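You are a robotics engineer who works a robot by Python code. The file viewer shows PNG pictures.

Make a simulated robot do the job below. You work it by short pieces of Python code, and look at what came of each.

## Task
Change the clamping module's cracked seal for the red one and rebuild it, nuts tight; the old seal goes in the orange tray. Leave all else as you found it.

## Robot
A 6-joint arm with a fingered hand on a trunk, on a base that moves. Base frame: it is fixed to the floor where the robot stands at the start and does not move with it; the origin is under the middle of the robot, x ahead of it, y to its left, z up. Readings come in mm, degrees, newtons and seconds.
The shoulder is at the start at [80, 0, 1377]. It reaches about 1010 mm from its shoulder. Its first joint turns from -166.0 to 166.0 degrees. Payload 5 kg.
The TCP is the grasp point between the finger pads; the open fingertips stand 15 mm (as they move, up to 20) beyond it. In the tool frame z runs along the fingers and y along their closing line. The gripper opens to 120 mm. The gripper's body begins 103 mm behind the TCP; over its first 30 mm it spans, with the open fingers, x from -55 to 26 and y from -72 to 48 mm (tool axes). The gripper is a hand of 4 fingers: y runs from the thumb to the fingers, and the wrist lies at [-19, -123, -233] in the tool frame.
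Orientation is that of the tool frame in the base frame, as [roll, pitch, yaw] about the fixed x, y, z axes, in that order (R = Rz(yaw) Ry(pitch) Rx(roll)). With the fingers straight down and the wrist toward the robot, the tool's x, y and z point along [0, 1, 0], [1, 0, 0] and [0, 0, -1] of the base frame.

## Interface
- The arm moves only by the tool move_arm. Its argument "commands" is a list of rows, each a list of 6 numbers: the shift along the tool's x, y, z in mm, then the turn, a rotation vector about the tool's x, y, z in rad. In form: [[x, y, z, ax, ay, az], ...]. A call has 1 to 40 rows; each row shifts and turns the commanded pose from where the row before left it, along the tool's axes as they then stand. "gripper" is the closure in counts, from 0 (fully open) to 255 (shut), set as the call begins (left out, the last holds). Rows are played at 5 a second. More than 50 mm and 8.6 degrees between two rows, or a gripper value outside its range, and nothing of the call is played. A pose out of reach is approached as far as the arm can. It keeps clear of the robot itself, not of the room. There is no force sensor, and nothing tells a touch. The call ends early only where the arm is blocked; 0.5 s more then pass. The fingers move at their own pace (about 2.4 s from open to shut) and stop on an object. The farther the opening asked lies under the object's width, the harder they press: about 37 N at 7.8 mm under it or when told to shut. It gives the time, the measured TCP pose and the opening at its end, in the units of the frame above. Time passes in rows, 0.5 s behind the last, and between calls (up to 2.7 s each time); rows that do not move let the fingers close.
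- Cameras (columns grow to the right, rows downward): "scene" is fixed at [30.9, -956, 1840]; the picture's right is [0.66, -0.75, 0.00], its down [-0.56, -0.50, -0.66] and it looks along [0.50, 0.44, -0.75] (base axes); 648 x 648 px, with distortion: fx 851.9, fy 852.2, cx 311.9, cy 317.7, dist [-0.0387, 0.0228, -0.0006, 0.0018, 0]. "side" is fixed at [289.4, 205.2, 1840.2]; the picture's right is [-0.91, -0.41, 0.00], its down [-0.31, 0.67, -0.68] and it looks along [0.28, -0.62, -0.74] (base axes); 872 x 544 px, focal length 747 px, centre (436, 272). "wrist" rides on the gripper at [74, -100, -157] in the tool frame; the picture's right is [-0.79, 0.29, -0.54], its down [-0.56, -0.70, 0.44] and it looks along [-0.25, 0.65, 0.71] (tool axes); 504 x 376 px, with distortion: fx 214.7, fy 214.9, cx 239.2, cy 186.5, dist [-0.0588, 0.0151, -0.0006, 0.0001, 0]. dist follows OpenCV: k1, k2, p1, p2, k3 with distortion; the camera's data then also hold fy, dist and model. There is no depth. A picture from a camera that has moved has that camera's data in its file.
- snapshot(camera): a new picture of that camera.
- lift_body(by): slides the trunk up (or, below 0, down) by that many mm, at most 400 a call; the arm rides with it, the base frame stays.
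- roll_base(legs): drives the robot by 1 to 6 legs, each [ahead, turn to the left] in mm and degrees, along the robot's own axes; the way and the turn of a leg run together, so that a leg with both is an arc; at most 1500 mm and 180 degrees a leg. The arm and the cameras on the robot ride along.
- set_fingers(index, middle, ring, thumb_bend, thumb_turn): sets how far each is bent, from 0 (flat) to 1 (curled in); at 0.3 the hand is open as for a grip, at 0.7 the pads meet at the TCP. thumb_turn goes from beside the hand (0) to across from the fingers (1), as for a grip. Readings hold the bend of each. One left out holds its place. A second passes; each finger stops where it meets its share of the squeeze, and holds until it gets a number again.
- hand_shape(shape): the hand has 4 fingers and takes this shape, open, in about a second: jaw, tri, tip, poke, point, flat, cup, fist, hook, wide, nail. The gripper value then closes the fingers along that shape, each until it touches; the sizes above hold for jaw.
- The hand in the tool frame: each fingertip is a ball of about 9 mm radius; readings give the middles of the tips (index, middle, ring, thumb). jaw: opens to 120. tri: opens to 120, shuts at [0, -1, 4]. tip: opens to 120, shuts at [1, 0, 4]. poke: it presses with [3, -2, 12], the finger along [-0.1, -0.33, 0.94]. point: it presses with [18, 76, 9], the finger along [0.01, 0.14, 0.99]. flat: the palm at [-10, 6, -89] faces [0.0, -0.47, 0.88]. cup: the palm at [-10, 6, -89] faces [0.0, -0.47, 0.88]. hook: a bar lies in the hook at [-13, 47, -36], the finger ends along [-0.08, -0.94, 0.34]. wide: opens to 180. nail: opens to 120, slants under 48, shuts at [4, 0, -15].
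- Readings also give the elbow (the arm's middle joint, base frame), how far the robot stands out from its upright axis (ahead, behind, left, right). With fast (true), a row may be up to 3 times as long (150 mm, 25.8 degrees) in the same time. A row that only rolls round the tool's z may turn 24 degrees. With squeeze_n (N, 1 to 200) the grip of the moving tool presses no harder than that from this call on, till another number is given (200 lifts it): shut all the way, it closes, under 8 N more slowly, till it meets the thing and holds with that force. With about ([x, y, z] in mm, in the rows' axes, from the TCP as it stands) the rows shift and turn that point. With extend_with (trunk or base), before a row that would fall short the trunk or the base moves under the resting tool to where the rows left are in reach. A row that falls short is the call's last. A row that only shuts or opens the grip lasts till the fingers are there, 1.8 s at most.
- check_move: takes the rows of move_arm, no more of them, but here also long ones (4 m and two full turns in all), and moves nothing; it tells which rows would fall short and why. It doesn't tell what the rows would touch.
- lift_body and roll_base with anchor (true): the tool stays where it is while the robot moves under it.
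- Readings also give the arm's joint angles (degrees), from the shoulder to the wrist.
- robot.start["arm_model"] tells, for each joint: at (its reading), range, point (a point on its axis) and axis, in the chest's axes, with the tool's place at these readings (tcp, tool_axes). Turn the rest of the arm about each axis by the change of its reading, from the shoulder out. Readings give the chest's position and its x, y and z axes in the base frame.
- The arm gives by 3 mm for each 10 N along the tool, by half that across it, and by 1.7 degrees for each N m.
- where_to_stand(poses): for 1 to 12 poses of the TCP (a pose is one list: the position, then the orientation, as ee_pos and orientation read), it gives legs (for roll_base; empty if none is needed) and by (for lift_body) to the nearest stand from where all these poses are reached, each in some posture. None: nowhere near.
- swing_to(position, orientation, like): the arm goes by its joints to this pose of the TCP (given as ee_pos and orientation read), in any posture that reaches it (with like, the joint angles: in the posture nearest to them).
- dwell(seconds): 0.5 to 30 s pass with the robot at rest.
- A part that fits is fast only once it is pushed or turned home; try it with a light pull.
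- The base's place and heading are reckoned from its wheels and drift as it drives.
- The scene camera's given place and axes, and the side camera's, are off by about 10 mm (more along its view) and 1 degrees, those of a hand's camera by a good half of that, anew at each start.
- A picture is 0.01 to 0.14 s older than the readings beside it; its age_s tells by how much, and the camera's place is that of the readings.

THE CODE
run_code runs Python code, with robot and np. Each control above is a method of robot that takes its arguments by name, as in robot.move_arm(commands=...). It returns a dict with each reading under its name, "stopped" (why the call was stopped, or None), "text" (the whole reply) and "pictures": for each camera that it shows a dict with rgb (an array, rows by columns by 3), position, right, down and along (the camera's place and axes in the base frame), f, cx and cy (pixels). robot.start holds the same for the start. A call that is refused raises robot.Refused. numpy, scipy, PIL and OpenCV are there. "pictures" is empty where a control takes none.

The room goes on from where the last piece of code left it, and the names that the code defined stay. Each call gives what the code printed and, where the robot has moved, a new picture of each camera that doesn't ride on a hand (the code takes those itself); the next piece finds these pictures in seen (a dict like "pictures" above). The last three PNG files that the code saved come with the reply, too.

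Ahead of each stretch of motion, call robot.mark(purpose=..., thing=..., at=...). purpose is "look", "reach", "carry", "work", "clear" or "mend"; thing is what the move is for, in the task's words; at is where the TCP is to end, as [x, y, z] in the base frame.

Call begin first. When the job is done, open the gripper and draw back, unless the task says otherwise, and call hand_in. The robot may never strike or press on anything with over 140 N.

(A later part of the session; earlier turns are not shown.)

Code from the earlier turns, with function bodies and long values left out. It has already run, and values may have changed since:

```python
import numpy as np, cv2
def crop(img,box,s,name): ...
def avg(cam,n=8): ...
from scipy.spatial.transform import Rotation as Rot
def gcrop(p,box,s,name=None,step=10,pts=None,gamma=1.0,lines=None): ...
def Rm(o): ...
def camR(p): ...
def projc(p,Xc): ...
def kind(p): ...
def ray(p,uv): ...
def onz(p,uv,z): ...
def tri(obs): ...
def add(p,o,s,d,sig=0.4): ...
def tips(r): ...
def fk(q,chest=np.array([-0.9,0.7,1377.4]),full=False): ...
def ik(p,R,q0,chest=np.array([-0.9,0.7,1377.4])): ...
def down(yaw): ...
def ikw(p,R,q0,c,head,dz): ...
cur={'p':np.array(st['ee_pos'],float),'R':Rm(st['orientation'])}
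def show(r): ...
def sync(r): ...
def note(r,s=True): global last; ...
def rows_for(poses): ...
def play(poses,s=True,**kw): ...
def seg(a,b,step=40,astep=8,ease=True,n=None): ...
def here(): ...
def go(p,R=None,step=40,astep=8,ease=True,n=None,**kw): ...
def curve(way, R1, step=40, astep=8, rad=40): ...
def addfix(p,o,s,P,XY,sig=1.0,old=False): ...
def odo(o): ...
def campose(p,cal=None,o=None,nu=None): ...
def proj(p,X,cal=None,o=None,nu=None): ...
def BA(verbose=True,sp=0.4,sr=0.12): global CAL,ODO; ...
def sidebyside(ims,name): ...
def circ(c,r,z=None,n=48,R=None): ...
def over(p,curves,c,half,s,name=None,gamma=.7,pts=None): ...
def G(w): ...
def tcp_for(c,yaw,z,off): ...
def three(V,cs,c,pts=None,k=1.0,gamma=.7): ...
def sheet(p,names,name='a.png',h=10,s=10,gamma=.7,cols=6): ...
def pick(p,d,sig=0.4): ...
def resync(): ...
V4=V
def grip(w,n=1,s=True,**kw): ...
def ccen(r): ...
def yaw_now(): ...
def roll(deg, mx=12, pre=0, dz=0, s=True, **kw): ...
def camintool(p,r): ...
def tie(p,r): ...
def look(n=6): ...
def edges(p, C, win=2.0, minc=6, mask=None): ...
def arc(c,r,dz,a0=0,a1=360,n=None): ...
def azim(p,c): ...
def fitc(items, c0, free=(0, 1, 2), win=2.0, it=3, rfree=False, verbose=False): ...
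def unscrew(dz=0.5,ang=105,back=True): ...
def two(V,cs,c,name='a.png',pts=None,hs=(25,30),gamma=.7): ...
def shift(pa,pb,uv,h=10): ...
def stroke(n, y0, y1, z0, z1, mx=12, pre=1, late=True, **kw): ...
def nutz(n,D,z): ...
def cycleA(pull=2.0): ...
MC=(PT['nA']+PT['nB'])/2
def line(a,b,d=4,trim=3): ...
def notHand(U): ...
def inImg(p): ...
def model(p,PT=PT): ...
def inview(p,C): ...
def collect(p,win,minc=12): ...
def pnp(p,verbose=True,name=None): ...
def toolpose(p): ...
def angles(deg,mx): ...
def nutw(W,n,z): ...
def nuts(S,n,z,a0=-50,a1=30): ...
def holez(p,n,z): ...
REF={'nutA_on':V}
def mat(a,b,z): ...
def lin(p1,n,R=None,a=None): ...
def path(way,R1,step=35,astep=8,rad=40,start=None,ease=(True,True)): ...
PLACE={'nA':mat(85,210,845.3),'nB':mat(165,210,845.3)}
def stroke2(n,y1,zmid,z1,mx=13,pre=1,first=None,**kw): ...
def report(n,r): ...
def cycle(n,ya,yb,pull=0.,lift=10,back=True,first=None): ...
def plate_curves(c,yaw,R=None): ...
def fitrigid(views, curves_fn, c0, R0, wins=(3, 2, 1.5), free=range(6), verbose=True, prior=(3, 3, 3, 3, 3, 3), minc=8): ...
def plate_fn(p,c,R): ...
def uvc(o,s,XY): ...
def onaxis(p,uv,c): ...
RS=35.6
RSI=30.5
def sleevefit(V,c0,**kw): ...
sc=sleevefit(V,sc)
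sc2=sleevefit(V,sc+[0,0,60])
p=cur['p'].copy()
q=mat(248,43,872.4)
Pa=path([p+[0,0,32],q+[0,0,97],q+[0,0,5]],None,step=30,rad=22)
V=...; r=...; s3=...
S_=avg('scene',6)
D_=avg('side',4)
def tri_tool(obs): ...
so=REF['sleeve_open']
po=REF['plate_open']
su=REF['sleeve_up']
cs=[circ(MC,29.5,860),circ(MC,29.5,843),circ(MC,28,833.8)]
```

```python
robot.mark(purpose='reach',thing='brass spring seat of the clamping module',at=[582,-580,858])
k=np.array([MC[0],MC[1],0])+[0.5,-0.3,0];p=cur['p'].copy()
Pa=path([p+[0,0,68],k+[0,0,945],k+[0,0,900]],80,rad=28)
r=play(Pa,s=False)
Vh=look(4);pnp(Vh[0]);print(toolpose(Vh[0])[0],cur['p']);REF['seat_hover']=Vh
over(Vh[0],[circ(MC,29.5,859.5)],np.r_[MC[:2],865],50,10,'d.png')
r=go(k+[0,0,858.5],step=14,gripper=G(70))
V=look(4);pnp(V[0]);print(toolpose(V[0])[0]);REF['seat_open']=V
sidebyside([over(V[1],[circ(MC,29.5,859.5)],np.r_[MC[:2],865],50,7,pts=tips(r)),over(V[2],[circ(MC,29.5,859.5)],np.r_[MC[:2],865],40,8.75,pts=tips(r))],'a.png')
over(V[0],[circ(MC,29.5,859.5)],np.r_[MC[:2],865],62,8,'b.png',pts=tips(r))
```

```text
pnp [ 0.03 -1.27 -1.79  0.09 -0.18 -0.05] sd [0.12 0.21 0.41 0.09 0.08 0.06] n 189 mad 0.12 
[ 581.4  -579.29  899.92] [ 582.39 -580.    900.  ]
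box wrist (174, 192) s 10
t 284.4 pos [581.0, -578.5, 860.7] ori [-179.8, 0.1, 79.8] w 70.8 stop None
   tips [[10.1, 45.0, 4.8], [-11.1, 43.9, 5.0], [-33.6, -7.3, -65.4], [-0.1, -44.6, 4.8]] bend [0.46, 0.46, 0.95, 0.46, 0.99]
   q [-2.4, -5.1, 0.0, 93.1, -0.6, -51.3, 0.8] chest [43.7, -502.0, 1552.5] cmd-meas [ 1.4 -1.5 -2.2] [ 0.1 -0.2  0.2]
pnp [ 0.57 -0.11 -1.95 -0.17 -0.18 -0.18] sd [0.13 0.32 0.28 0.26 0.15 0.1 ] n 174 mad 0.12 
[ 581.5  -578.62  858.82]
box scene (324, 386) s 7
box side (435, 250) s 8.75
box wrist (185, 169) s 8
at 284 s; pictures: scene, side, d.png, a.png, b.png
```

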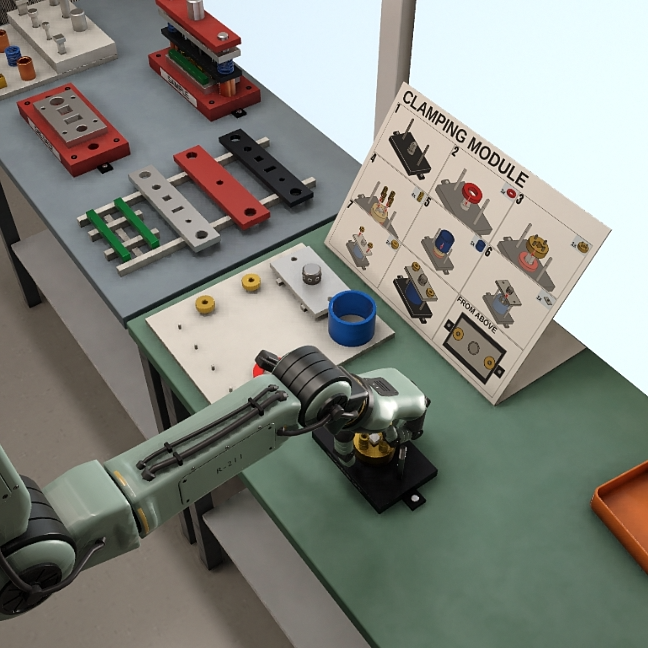

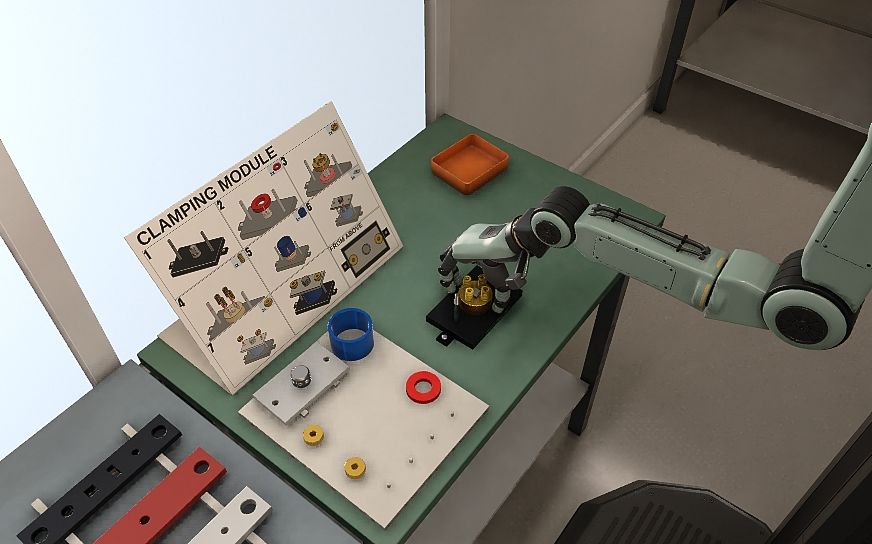

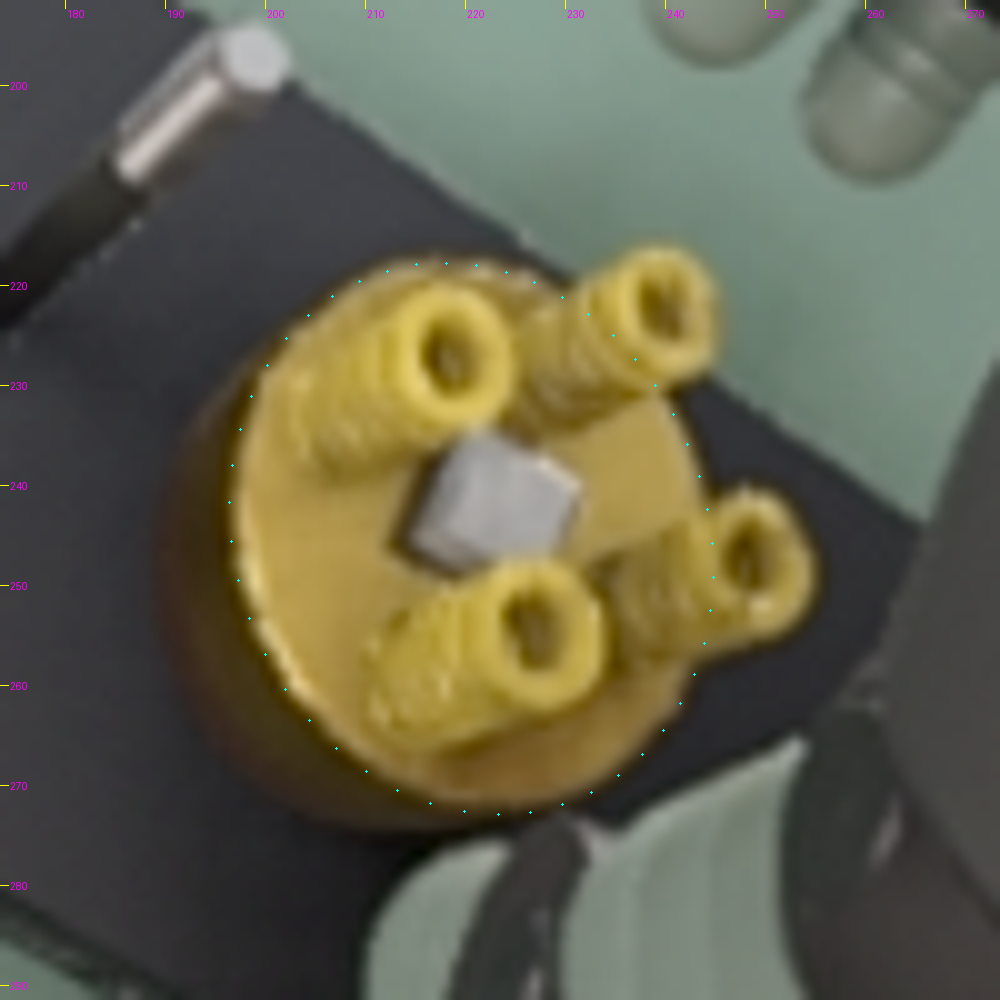

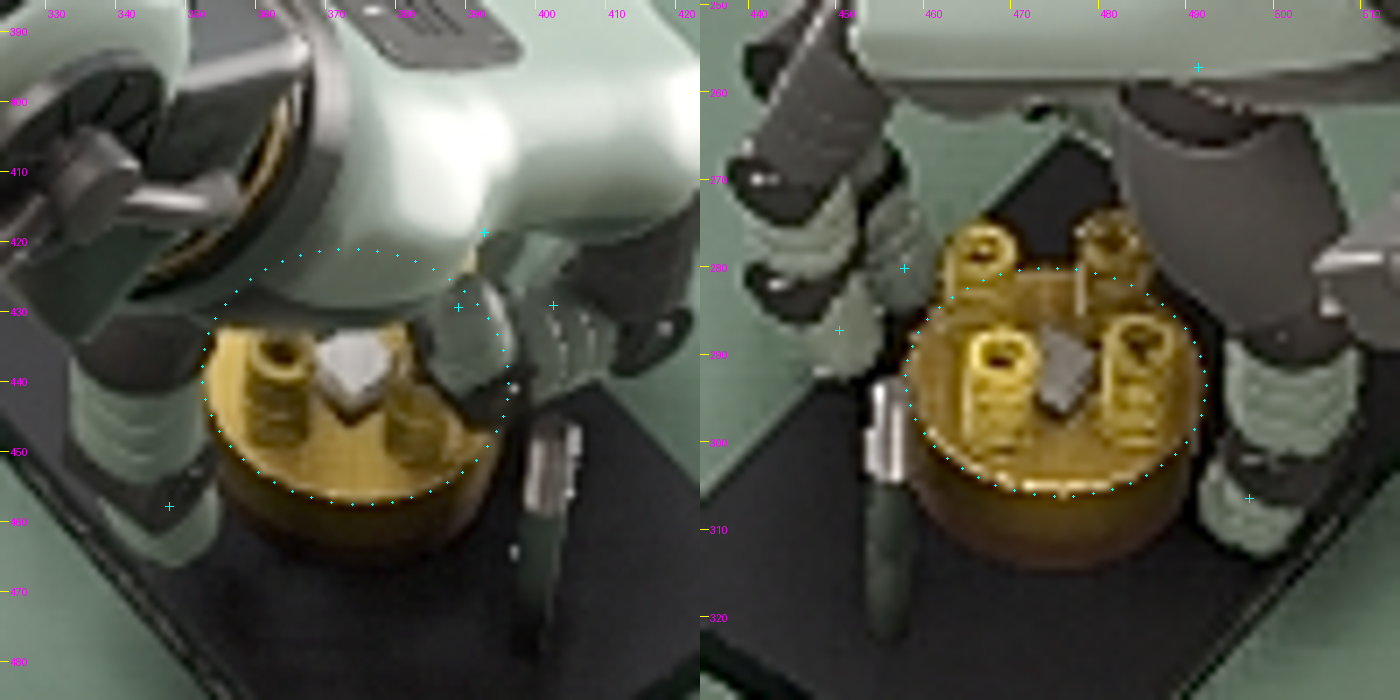

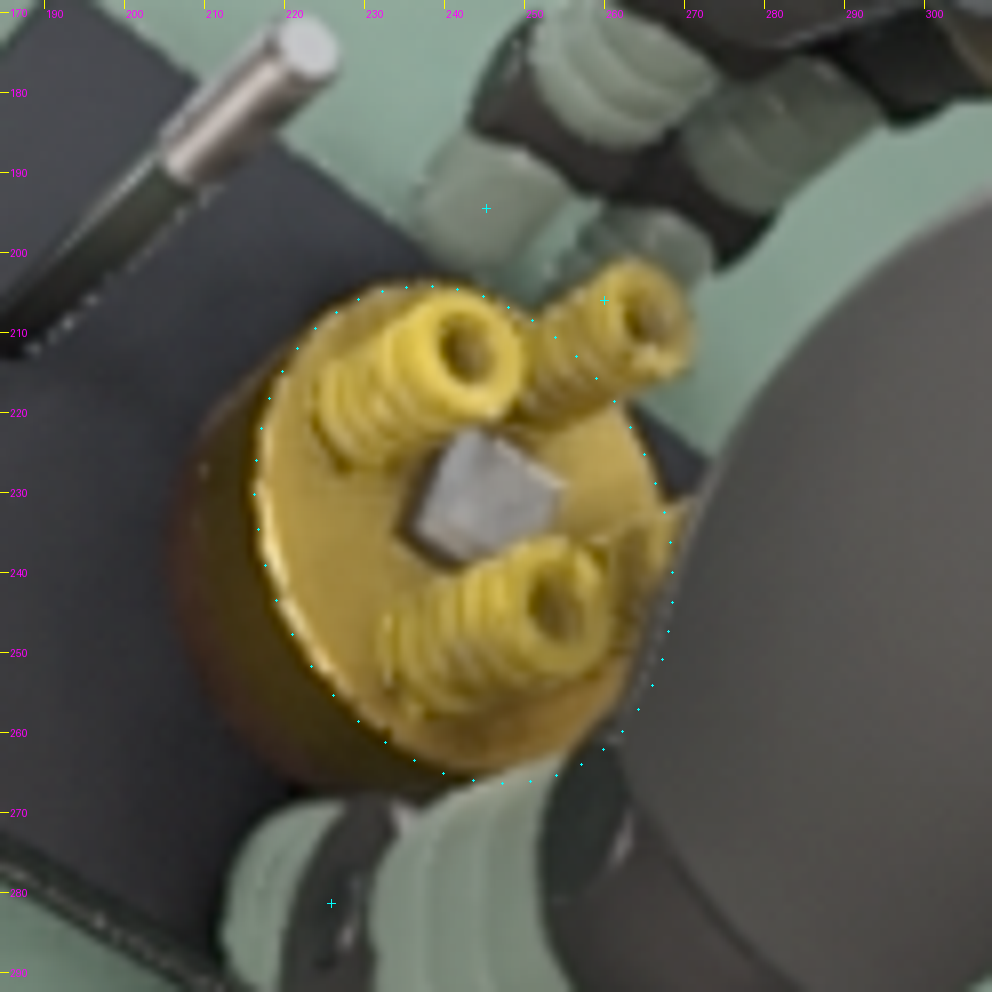

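```python
p=cur['p']+[0.2,-0.7,-2]
r=play([(p,cur['R'])]*3,gripper=G(42),squeeze_n=18);print(ccen(r))
V=look(6);pnp(V[0]);print(toolpose(V[0])[0]);REF['seat_on']=V
PLACE['seat']=mat(125,125,843)
robot.mark(purpose='carry',thing='brass spring seat of the clamping module',at=PLACE['seat'].tolist())
r=play([(p+[0,0,dz],cur['R']) for dz in (1.5,4,8,13,18,23,27)]);print(ccen(r))
V=look(6);pnp(V[0]);print(toolpose(V[0])[0]);REF['seat_up']=V
cs=[circ(MC,29.5,859.5+27),circ(MC,28,843)]
sidebyside([over(V[1],cs,np.r_[MC[:2],875],50,7),over(V[2],cs,np.r_[MC[:2],875],40,8.75)],'a.png')
sidebyside([gcrop(REF['seat_on'][0],(190,185,290,285),7,gamma=.7),gcrop(V[0],(190,185,290,285),7,gamma=.7)],'b.png')
```

```text
t 285.5 pos [581.9, -578.2, 858.4] ori [-179.7, 0.1, 79.8] w 51.0 stop None
   tips [[10.4, 34.3, 4.5], [-11.5, 33.2, 4.2], [-32.0, -7.3, -68.1], [-0.2, -35.6, 2.6]] bend [0.54, 0.54, 0.96, 0.52, 1.0]
   q [-2.3, -4.9, 0.0, 92.5, -0.5, -50.9, 0.7] chest [44.4, -501.7, 1552.6] cmd-meas [ 0.7 -2.5 -1.9] [ 0.  -0.3  0.2]
(array([ 1.15, -0.05]), np.float64(35.574878604964645))
pnp [ 0.38 -1.17 -2.7  -0.09 -0.18 -0.17] sd [0.13 0.34 0.27 0.28 0.16 0.1 ] n 173 mad 0.11 
[ 582.22 -579.39  855.75]
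t 287.3 pos [583.9, -580.2, 883.8] ori [-179.8, 0.1, 79.8] w 48.6 stop None
   tips [[11.0, 32.8, 4.9], [-11.3, 32.3, 5.0], [-32.6, -5.6, -77.1], [-0.2, -35.6, 2.6]] bend [0.54, 0.54, 1.0, 0.55, 1.0]
   q [-2.2, -5.2, 0.0, 97.2, -0.4, -55.2, 0.5] chest [44.2, -501.7, 1552.7] cmd-meas [-1.3 -0.5 -0.3] [ 0.1 -0.2  0.2]
(array([ 0.59, -0.61]), np.float64(34.99601719609175))
pnp [-0.78 -0.15 -2.14  0.03 -0.07 -0.11] sd [0.12 0.21 0.3  0.11 0.07 0.06] n 182 mad 0.11 
[ 583.08 -580.37  881.66]
box scene (324, 382) s 7
box side (435, 247) s 8.75
at 287 s; pictures: scene, side, a.png, b.png
```

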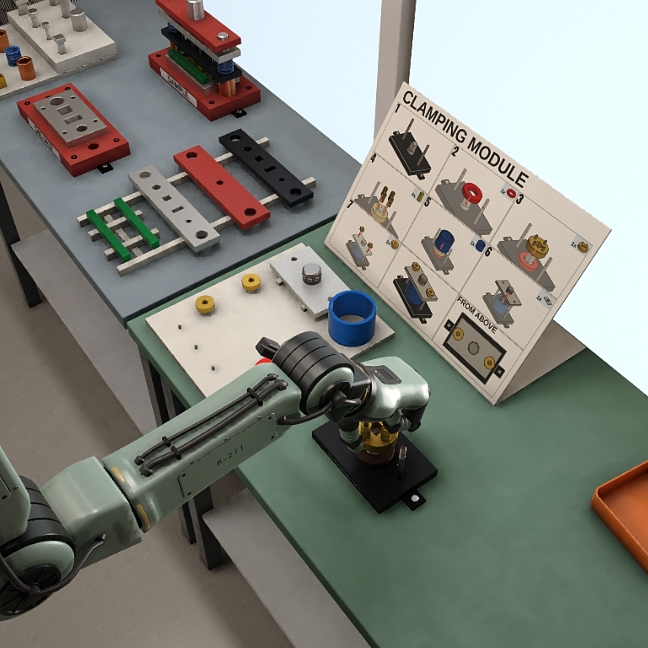

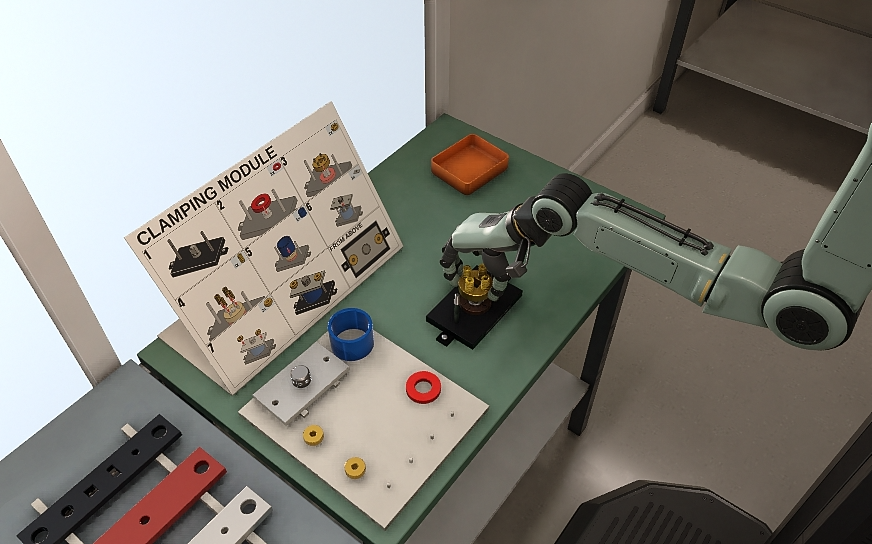

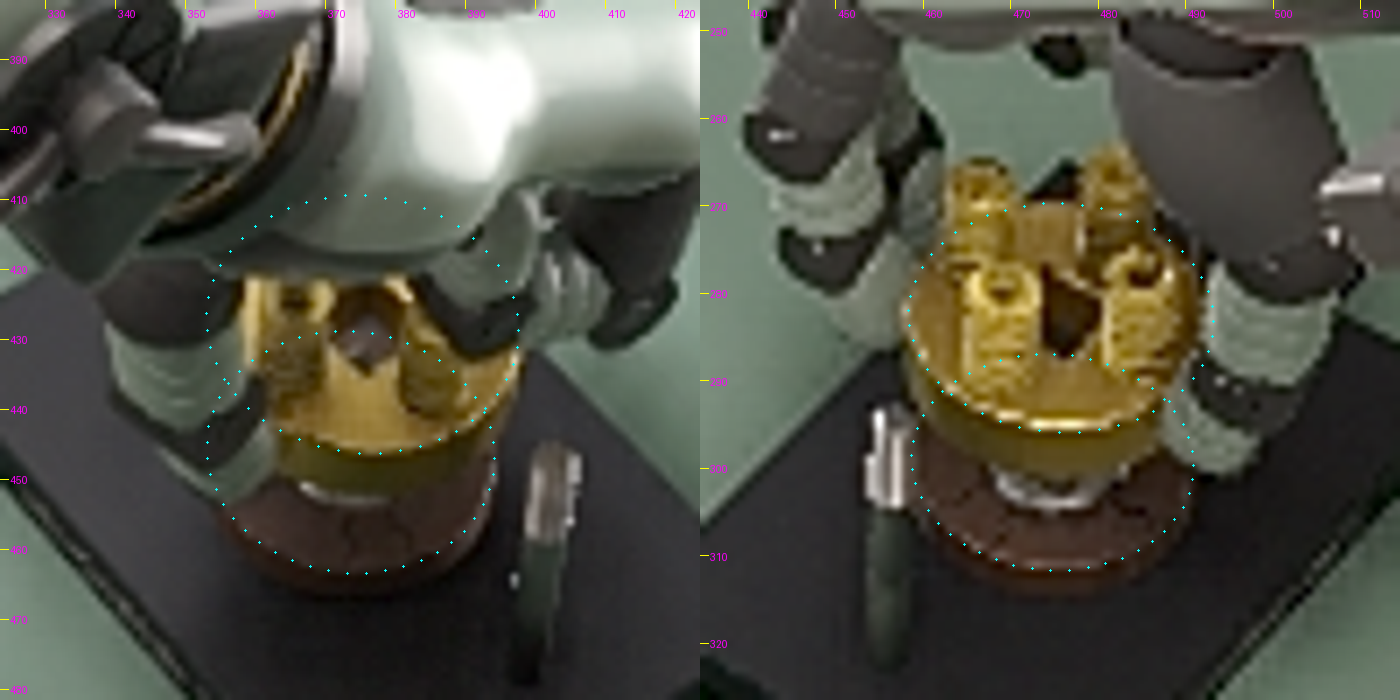

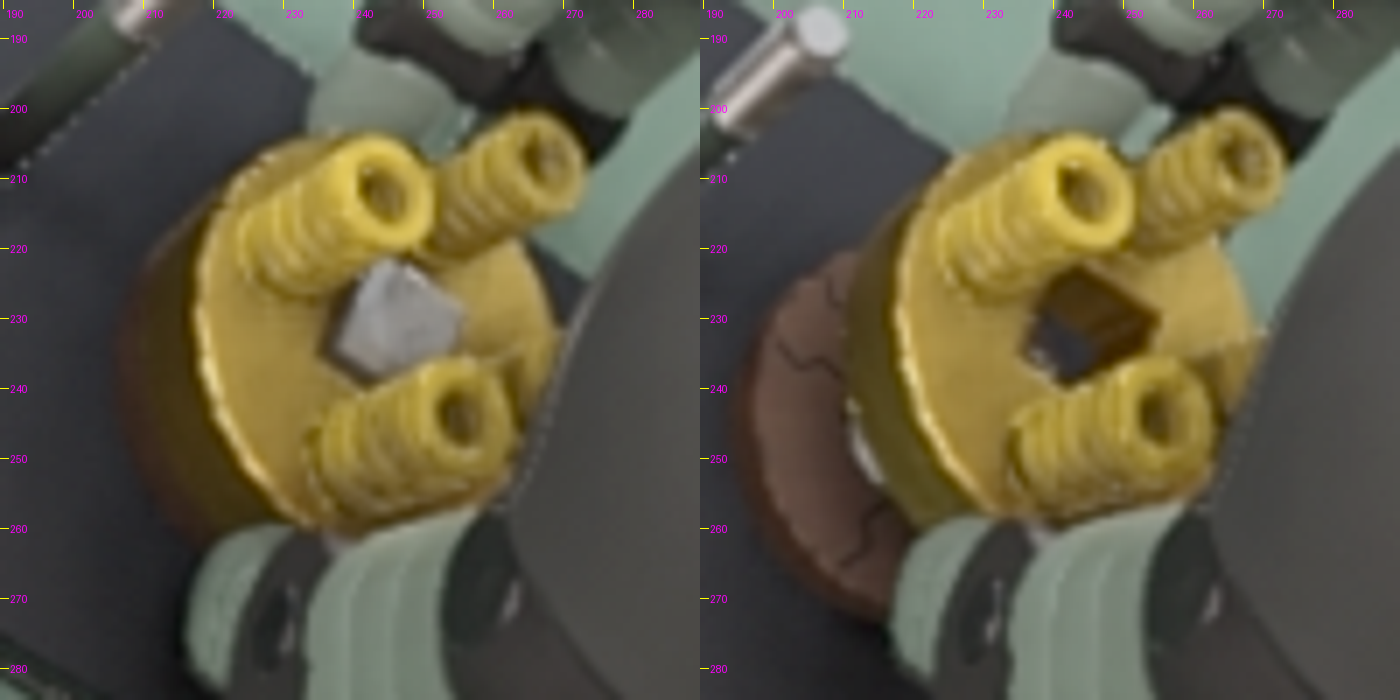

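```python
p=cur['p'].copy();q=mat(125,125,843.5)
Pa=path([p+[0,0,54],q+[0,0,94],q+[0,0,4]],None,step=24,rad=20)
r=play(Pa);print(len(Pa))
V=look(4);pnp(V[0]);print(toolpose(V[0])[0],cur['p'])
RT=29.2
def seatfit(V,c0,**kw): return fitc([(V[0],RT,0,-60,60),(V[0],RT,0,150,200),(V[1],RT,0,-40,90),(V[2],RT,0,-90,60)],c0,verbose=True,**kw)
seatfit(REF['seat_on'],np.r_[MC[:2],859.5]);cu=seatfit(REF['seat_up'],np.r_[MC[:2],886])
c=seatfit(V,cur['p']+[0,0,2.5],win=3)
three(V,[circ(c,RT),circ(c,RT,c[2]-16)],c,k=.9,pts=tips(r))
```

```text
t 292.6 pos [631.0, -305.9, 847.6] ori [-179.7, 0.2, 79.8] w 48.7 stop None
   tips [[11.0, 32.8, 4.9], [-11.3, 32.3, 5.0], [-32.6, -5.6, -77.1], [-0.2, -35.6, 2.6]] bend [0.54, 0.54, 1.0, 0.55, 1.0]
   q [-41.4, 9.8, 0.0, 73.6, -27.2, -56.7, 49.1] chest [44.5, -501.4, 1552.7] cmd-meas [-0.7 -0.7 -0.1] [ 0.1 -0.3  0.2]
25
pnp [-0.57  0.33 -1.66  0.05 -0.08  0.01] sd [0.06 0.09 0.15 0.06 0.03 0.03] n 223 mad 0.12 
[ 630.42 -305.58  845.94] [ 630.28 -306.56  847.5 ]
fit [ 582.04 -579.73  859.64] dr 0.0 n 66 mad 0.13
fit [ 583.39 -580.59  885.41] dr 0.0 n 69 mad 0.13
fit [ 630.13 -305.94  853.08] dr 0.0 n 62 mad 0.32
box scene (208, 277) s 11.11111111111111
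box side (339, 373) s 13.88888888888889
box wrist (191, 176) s 8.88888888888889
at 293 s; pictures: scene, side, a.png, b.png, c.png
```

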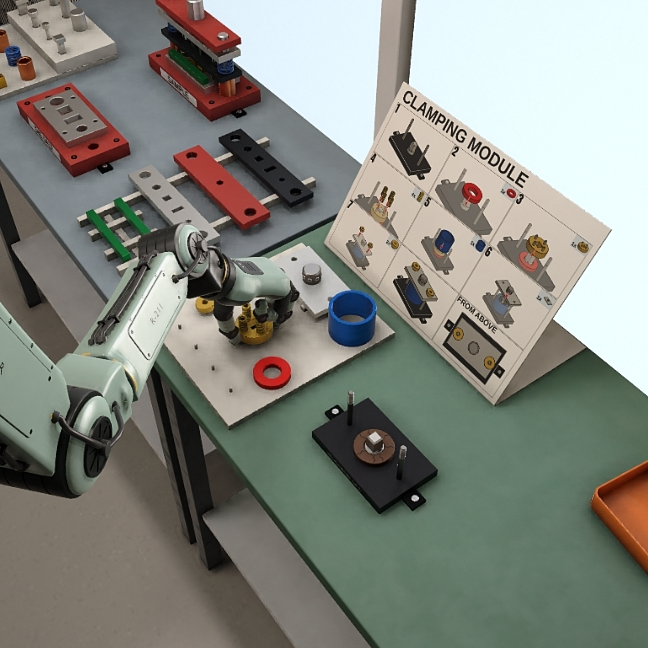

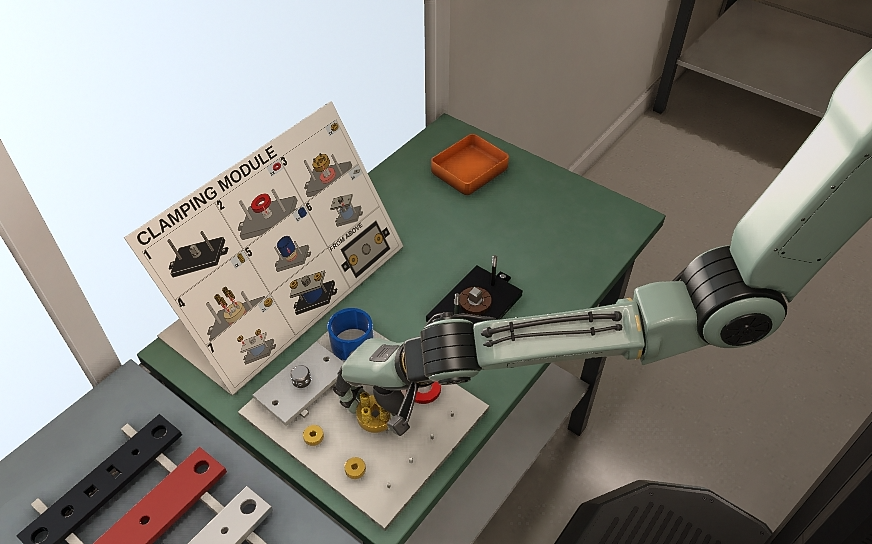

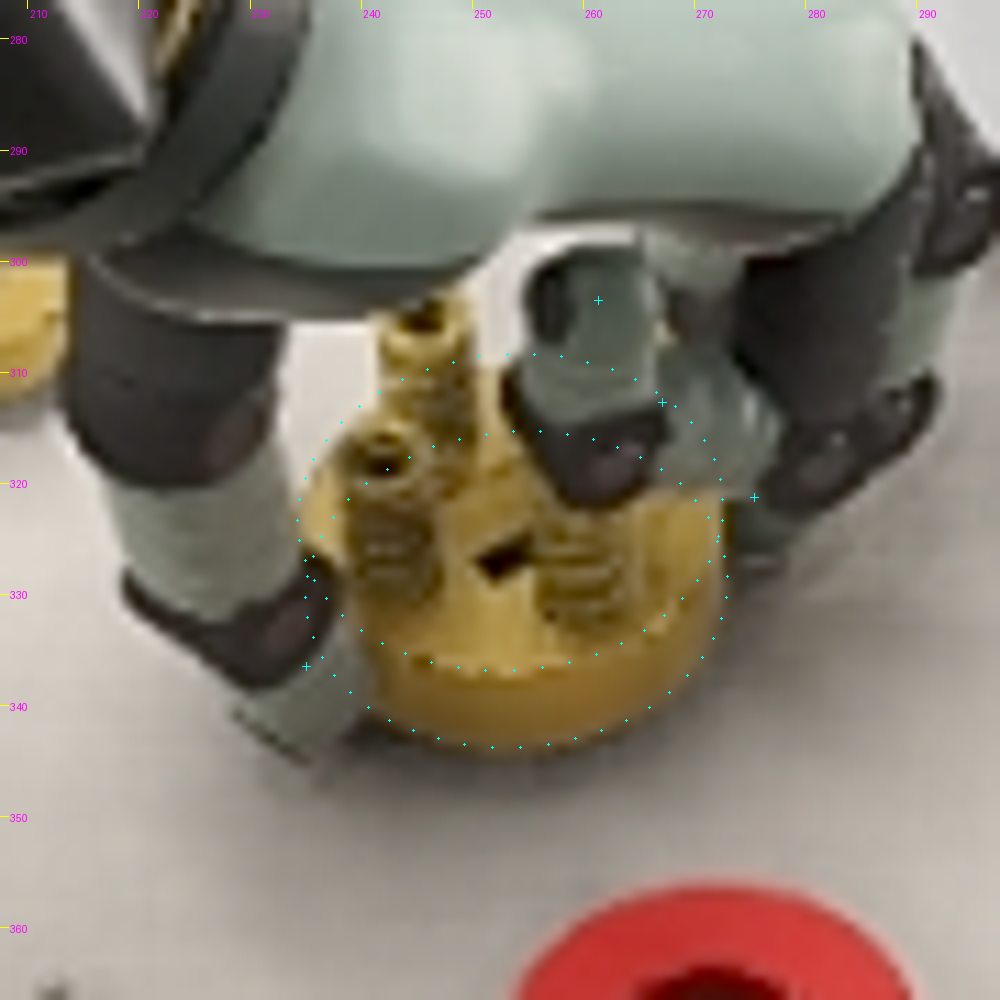

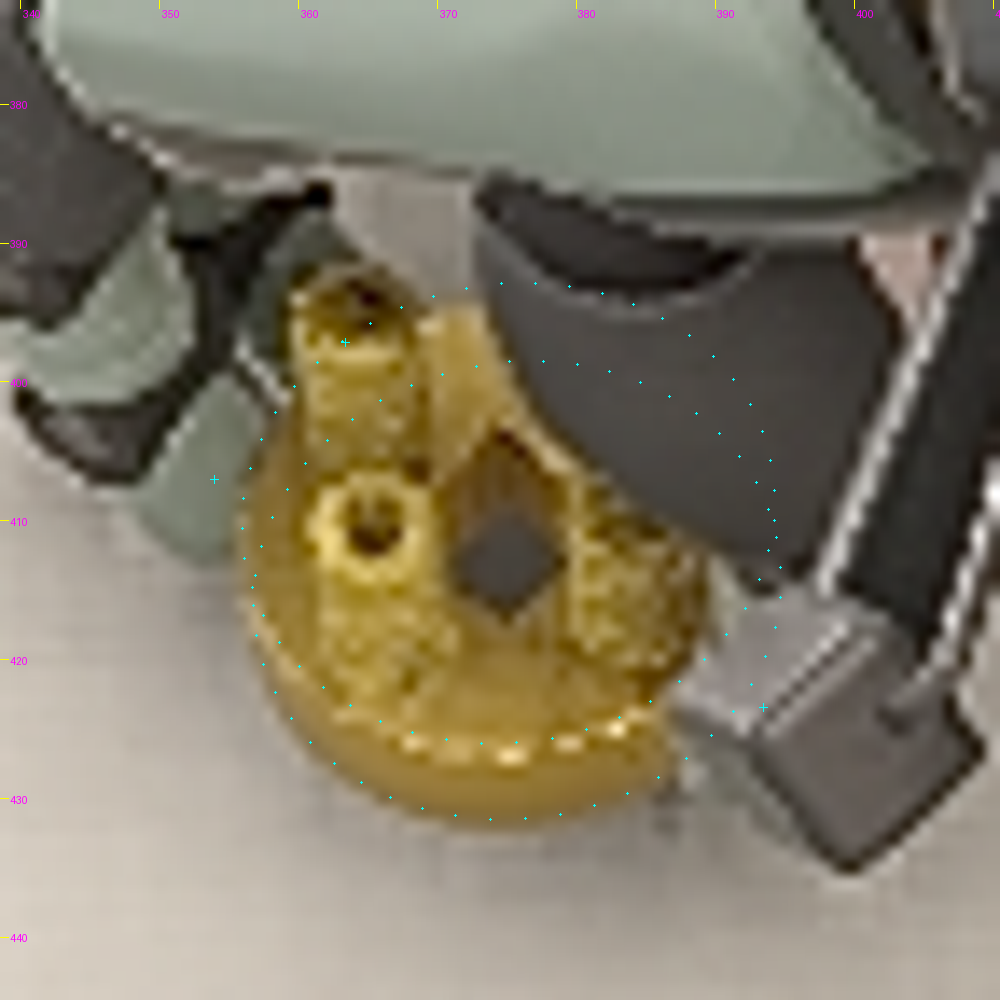

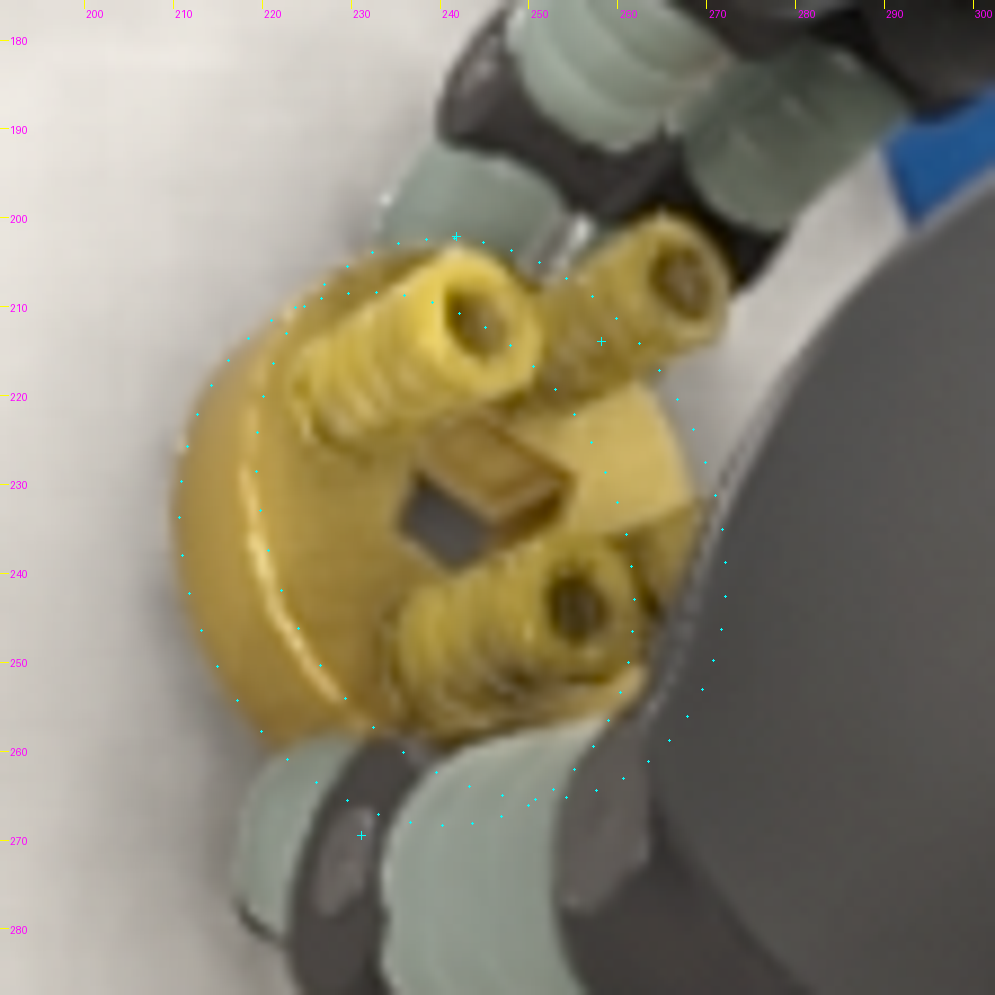

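```python
q=cur['p']+[0,0,-4.5]
r=play(lin(q,3));PLACE['seat']=q.copy()
V=look(4);pnp(V[0]);print(toolpose(V[0])[0]);c=seatfit(V,np.r_[c[:2],846.5]);REF['seat_down']=V
robot.mark(purpose='clear',thing='brass spring seat of the clamping module',at=(q+[0,0,60]).tolist())
r=grip(70)
V=look(6);pnp(V[0]);print(toolpose(V[0])[0]);c=seatfit(V,np.r_[c[:2],846.2]);REF['seat_mat']=V;PLACE['seat_seen']=c
sidebyside([gcrop(REF['seat_down'][0],(190,185,290,285),7,gamma=.7),gcrop(V[0],(190,185,290,285),7,gamma=.7)],'b.png')
S_=avg('scene',6);D_=avg('side',4);REF['seal_scene']=S_;REF['seal_side']=D_
cs=[circ(MC,28,843),circ(MC,13.5,843)]
sidebyside([over(S_,cs,np.r_[MC[:2],848],28,12.5,gamma=.6),over(D_,cs,np.r_[MC[:2],848],22,16,gamma=.6)],'a.png')
```

```text
t 293.4 pos [631.0, -304.8, 847.3] ori [179.9, 0.1, 79.7] w 49.0 stop None
   tips [[11.9, 33.0, 3.7], [-10.7, 33.5, 3.8], [-32.6, -5.6, -77.1], [-0.2, -35.6, 2.6]] bend [0.54, 0.54, 1.0, 0.55, 1.0]
   q [-41.4, 10.0, 0.0, 73.1, -27.5, -56.3, 49.5] chest [43.6, -501.4, 1553.5] cmd-meas [-0.7 -1.8 -4.3] [0.1 0.1 0.3]
pnp [ 0.18 -0.51 -2.62  0.1   0.09  0.09] sd [0.07 0.09 0.15 0.05 0.03 0.03] n 217 mad 0.14 
[ 631.21 -305.31  844.64]
fit [ 631.4  -304.94  849.13] dr 0.0 n 57 mad 0.28
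t 295.1 pos [630.9, -303.1, 846.0] ori [179.9, 0.0, 79.8] w 76.9 stop None
   tips [[11.3, 47.1, 5.1], [-10.7, 48.1, 4.3], [-33.6, -7.9, -66.1], [0.1, -45.4, 3.7]] bend [0.44, 0.44, 0.95, 0.45, 0.99]
   q [-41.5, 10.0, 0.0, 73.0, -27.6, -56.2, 49.7] chest [43.3, -501.3, 1553.4] cmd-meas [-0.6 -3.5 -3. ] [0.  0.1 0.2]
pnp [ 0.75 -1.15 -1.66 -0.04 -0.13  0.04] sd [0.06 0.09 0.15 0.06 0.03 0.03] n 221 mad 0.14 
[ 631.64 -304.24  844.37]
fit [ 631.28 -304.44  845.94] dr 0.0 n 64 mad 0.25
box scene (345, 415) s 12.5
box side (452, 275) s 16
at 295 s; pictures: scene, side, b.png, a.png
```

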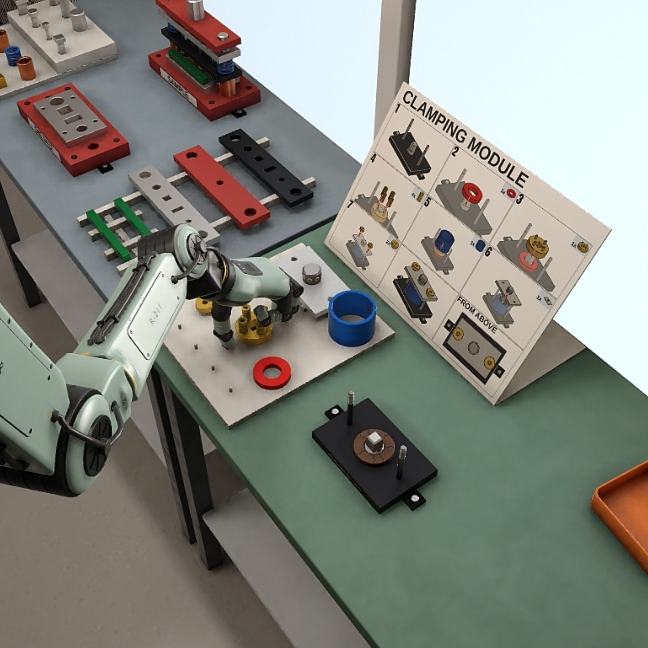

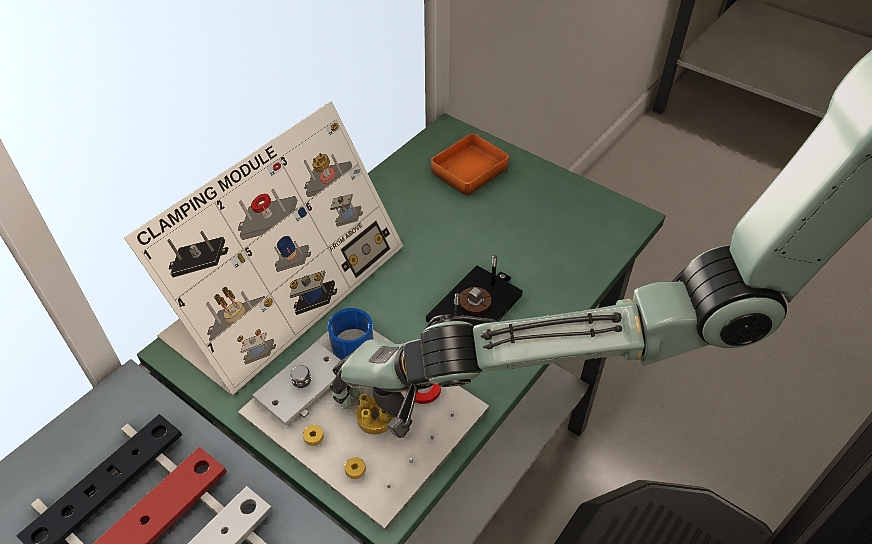

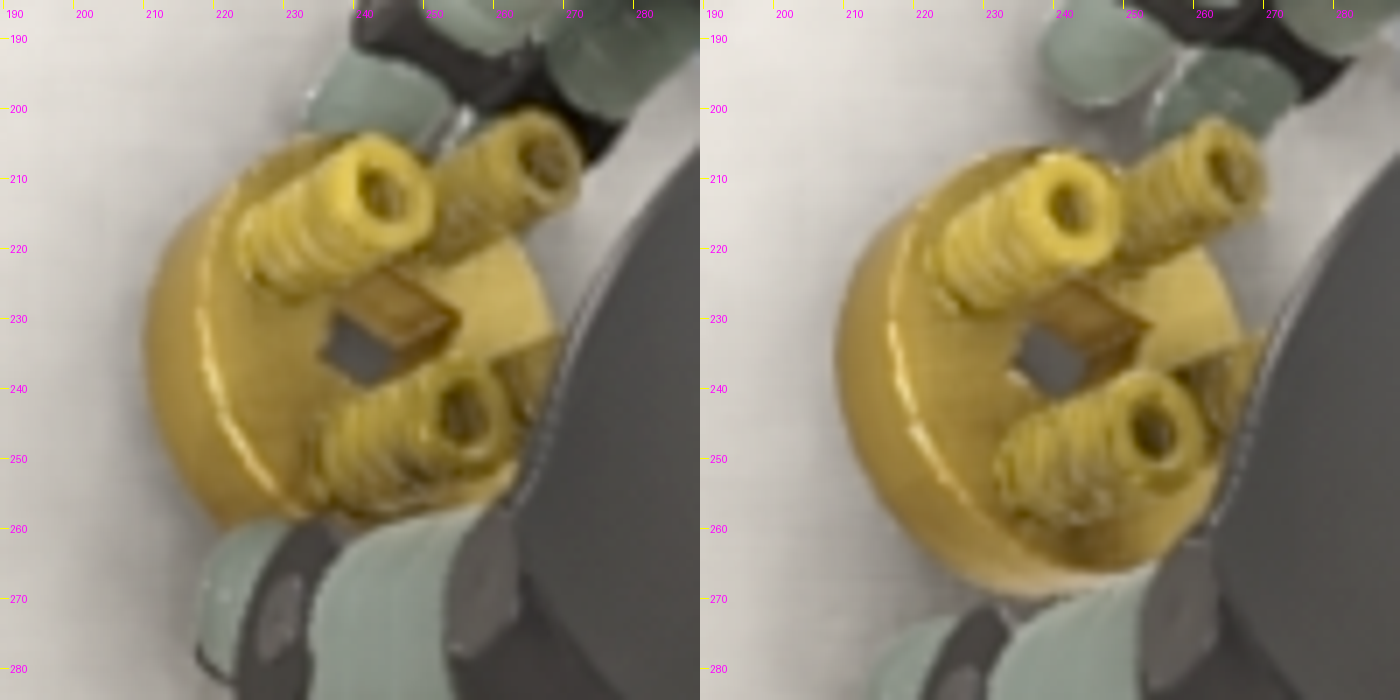

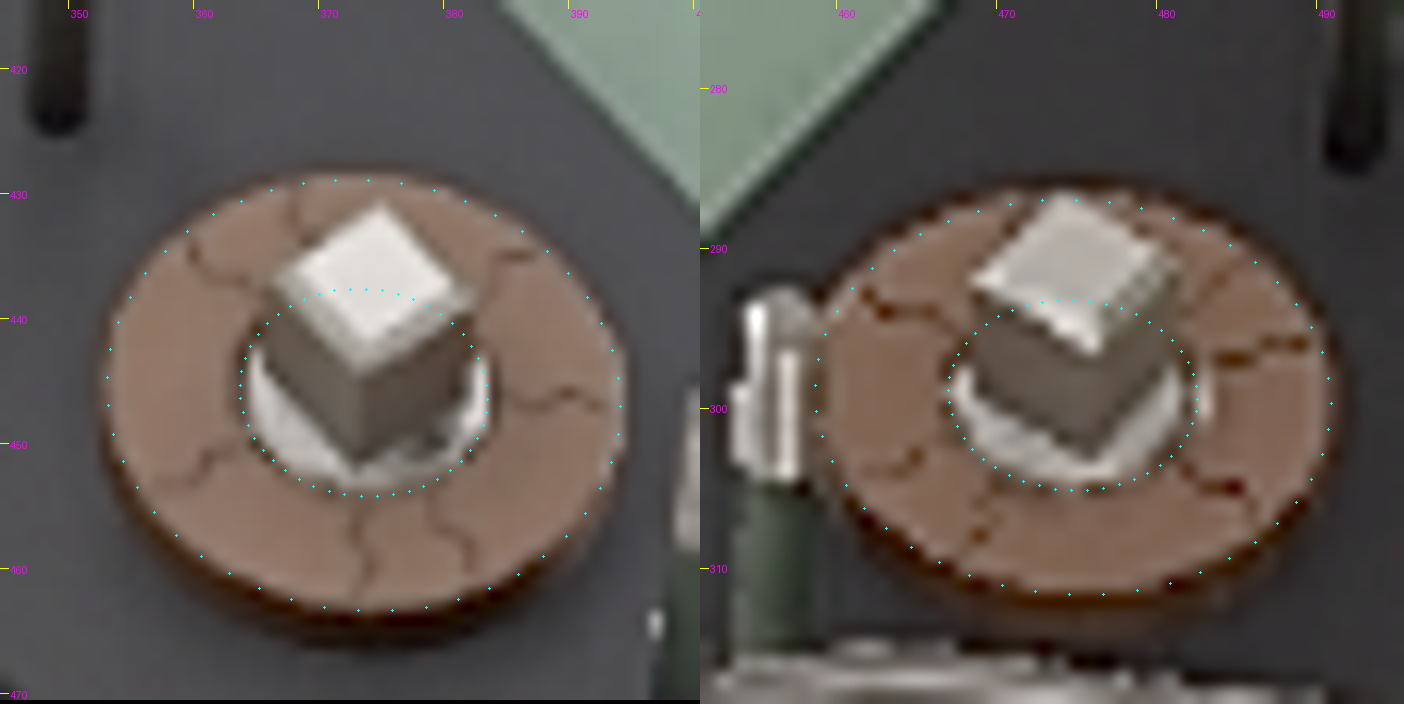

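```python
print(fitc([(S_,28.6,0,110,250),(S_,28.6,0,-60,60),(D_,28.6,0,110,250),(D_,28.6,0,-60,60)],np.r_[MC[:2],843.2],rfree=True,verbose=True))
def tilt(yaw,rx,ry=0): return down(yaw)@Rot.from_rotvec(np.radians([rx,ry,0])).as_matrix()
robot.mark(purpose='reach',thing='old cracked seal',at=[582,-580,848])
k=np.array([MC[0],MC[1],0])+[0.5,-0.7,0];p=cur['p'].copy()
Pa=path([p+[0,0,97],k+[0,0,942],k+[0,0,870]],tilt(81,-0.8),rad=28)
r=play(Pa+seg(Pa[-1],(k+[0,0,851],Pa[-1][1]),n=3),gripper=G(68))
V=look(4);pnp(V[0]);print(toolpose(V[0])[0],cur['p']);REF['old_open']=V
cs=[circ(MC,28.6,843.2)]
sidebyside([over(V[1],cs,np.r_[MC[:2],855],50,7,pts=tips(r)),over(V[2],cs,np.r_[MC[:2],855],40,8.75,pts=tips(r))],'a.png')
over(V[0],cs,np.r_[MC[:2],845],62,8,'b.png',pts=tips(r))
```

```text
fit [ 581.78 -579.71  843.84] dr -0.55 n 84 mad 0.13
(array([ 581.78, -579.71,  843.84]), np.float64(-0.5470401411401677))
t 299.7 pos [582.8, -579.2, 851.9] ori [179.4, 0.1, 81.0] w 67.9 stop None
   tips [[10.8, 43.9, 5.6], [-11.5, 43.9, 3.4], [-32.9, -8.3, -64.4], [0.5, -44.6, 3.0]] bend [0.47, 0.47, 0.95, 0.48, 1.0]
   q [-1.8, -5.1, 0.0, 91.5, 0.8, -48.8, -1.6] chest [44.4, -501.8, 1552.6] cmd-meas [-0.4 -1.2 -0.9] [ 0.1 -0.2  0. ]
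pnp [-0.41 -0.73 -1.73 -0.01 -0.03 -0.13] sd [0.12 0.3  0.24 0.26 0.14 0.1 ] n 175 mad 0.12 
[ 582.36 -579.95  850.18] [ 582.39 -580.4   851.  ]
box scene (324, 390) s 7
box side (435, 254) s 8.75
box wrist (177, 173) s 8
at 300 s; pictures: scene, side, a.png, b.png
```

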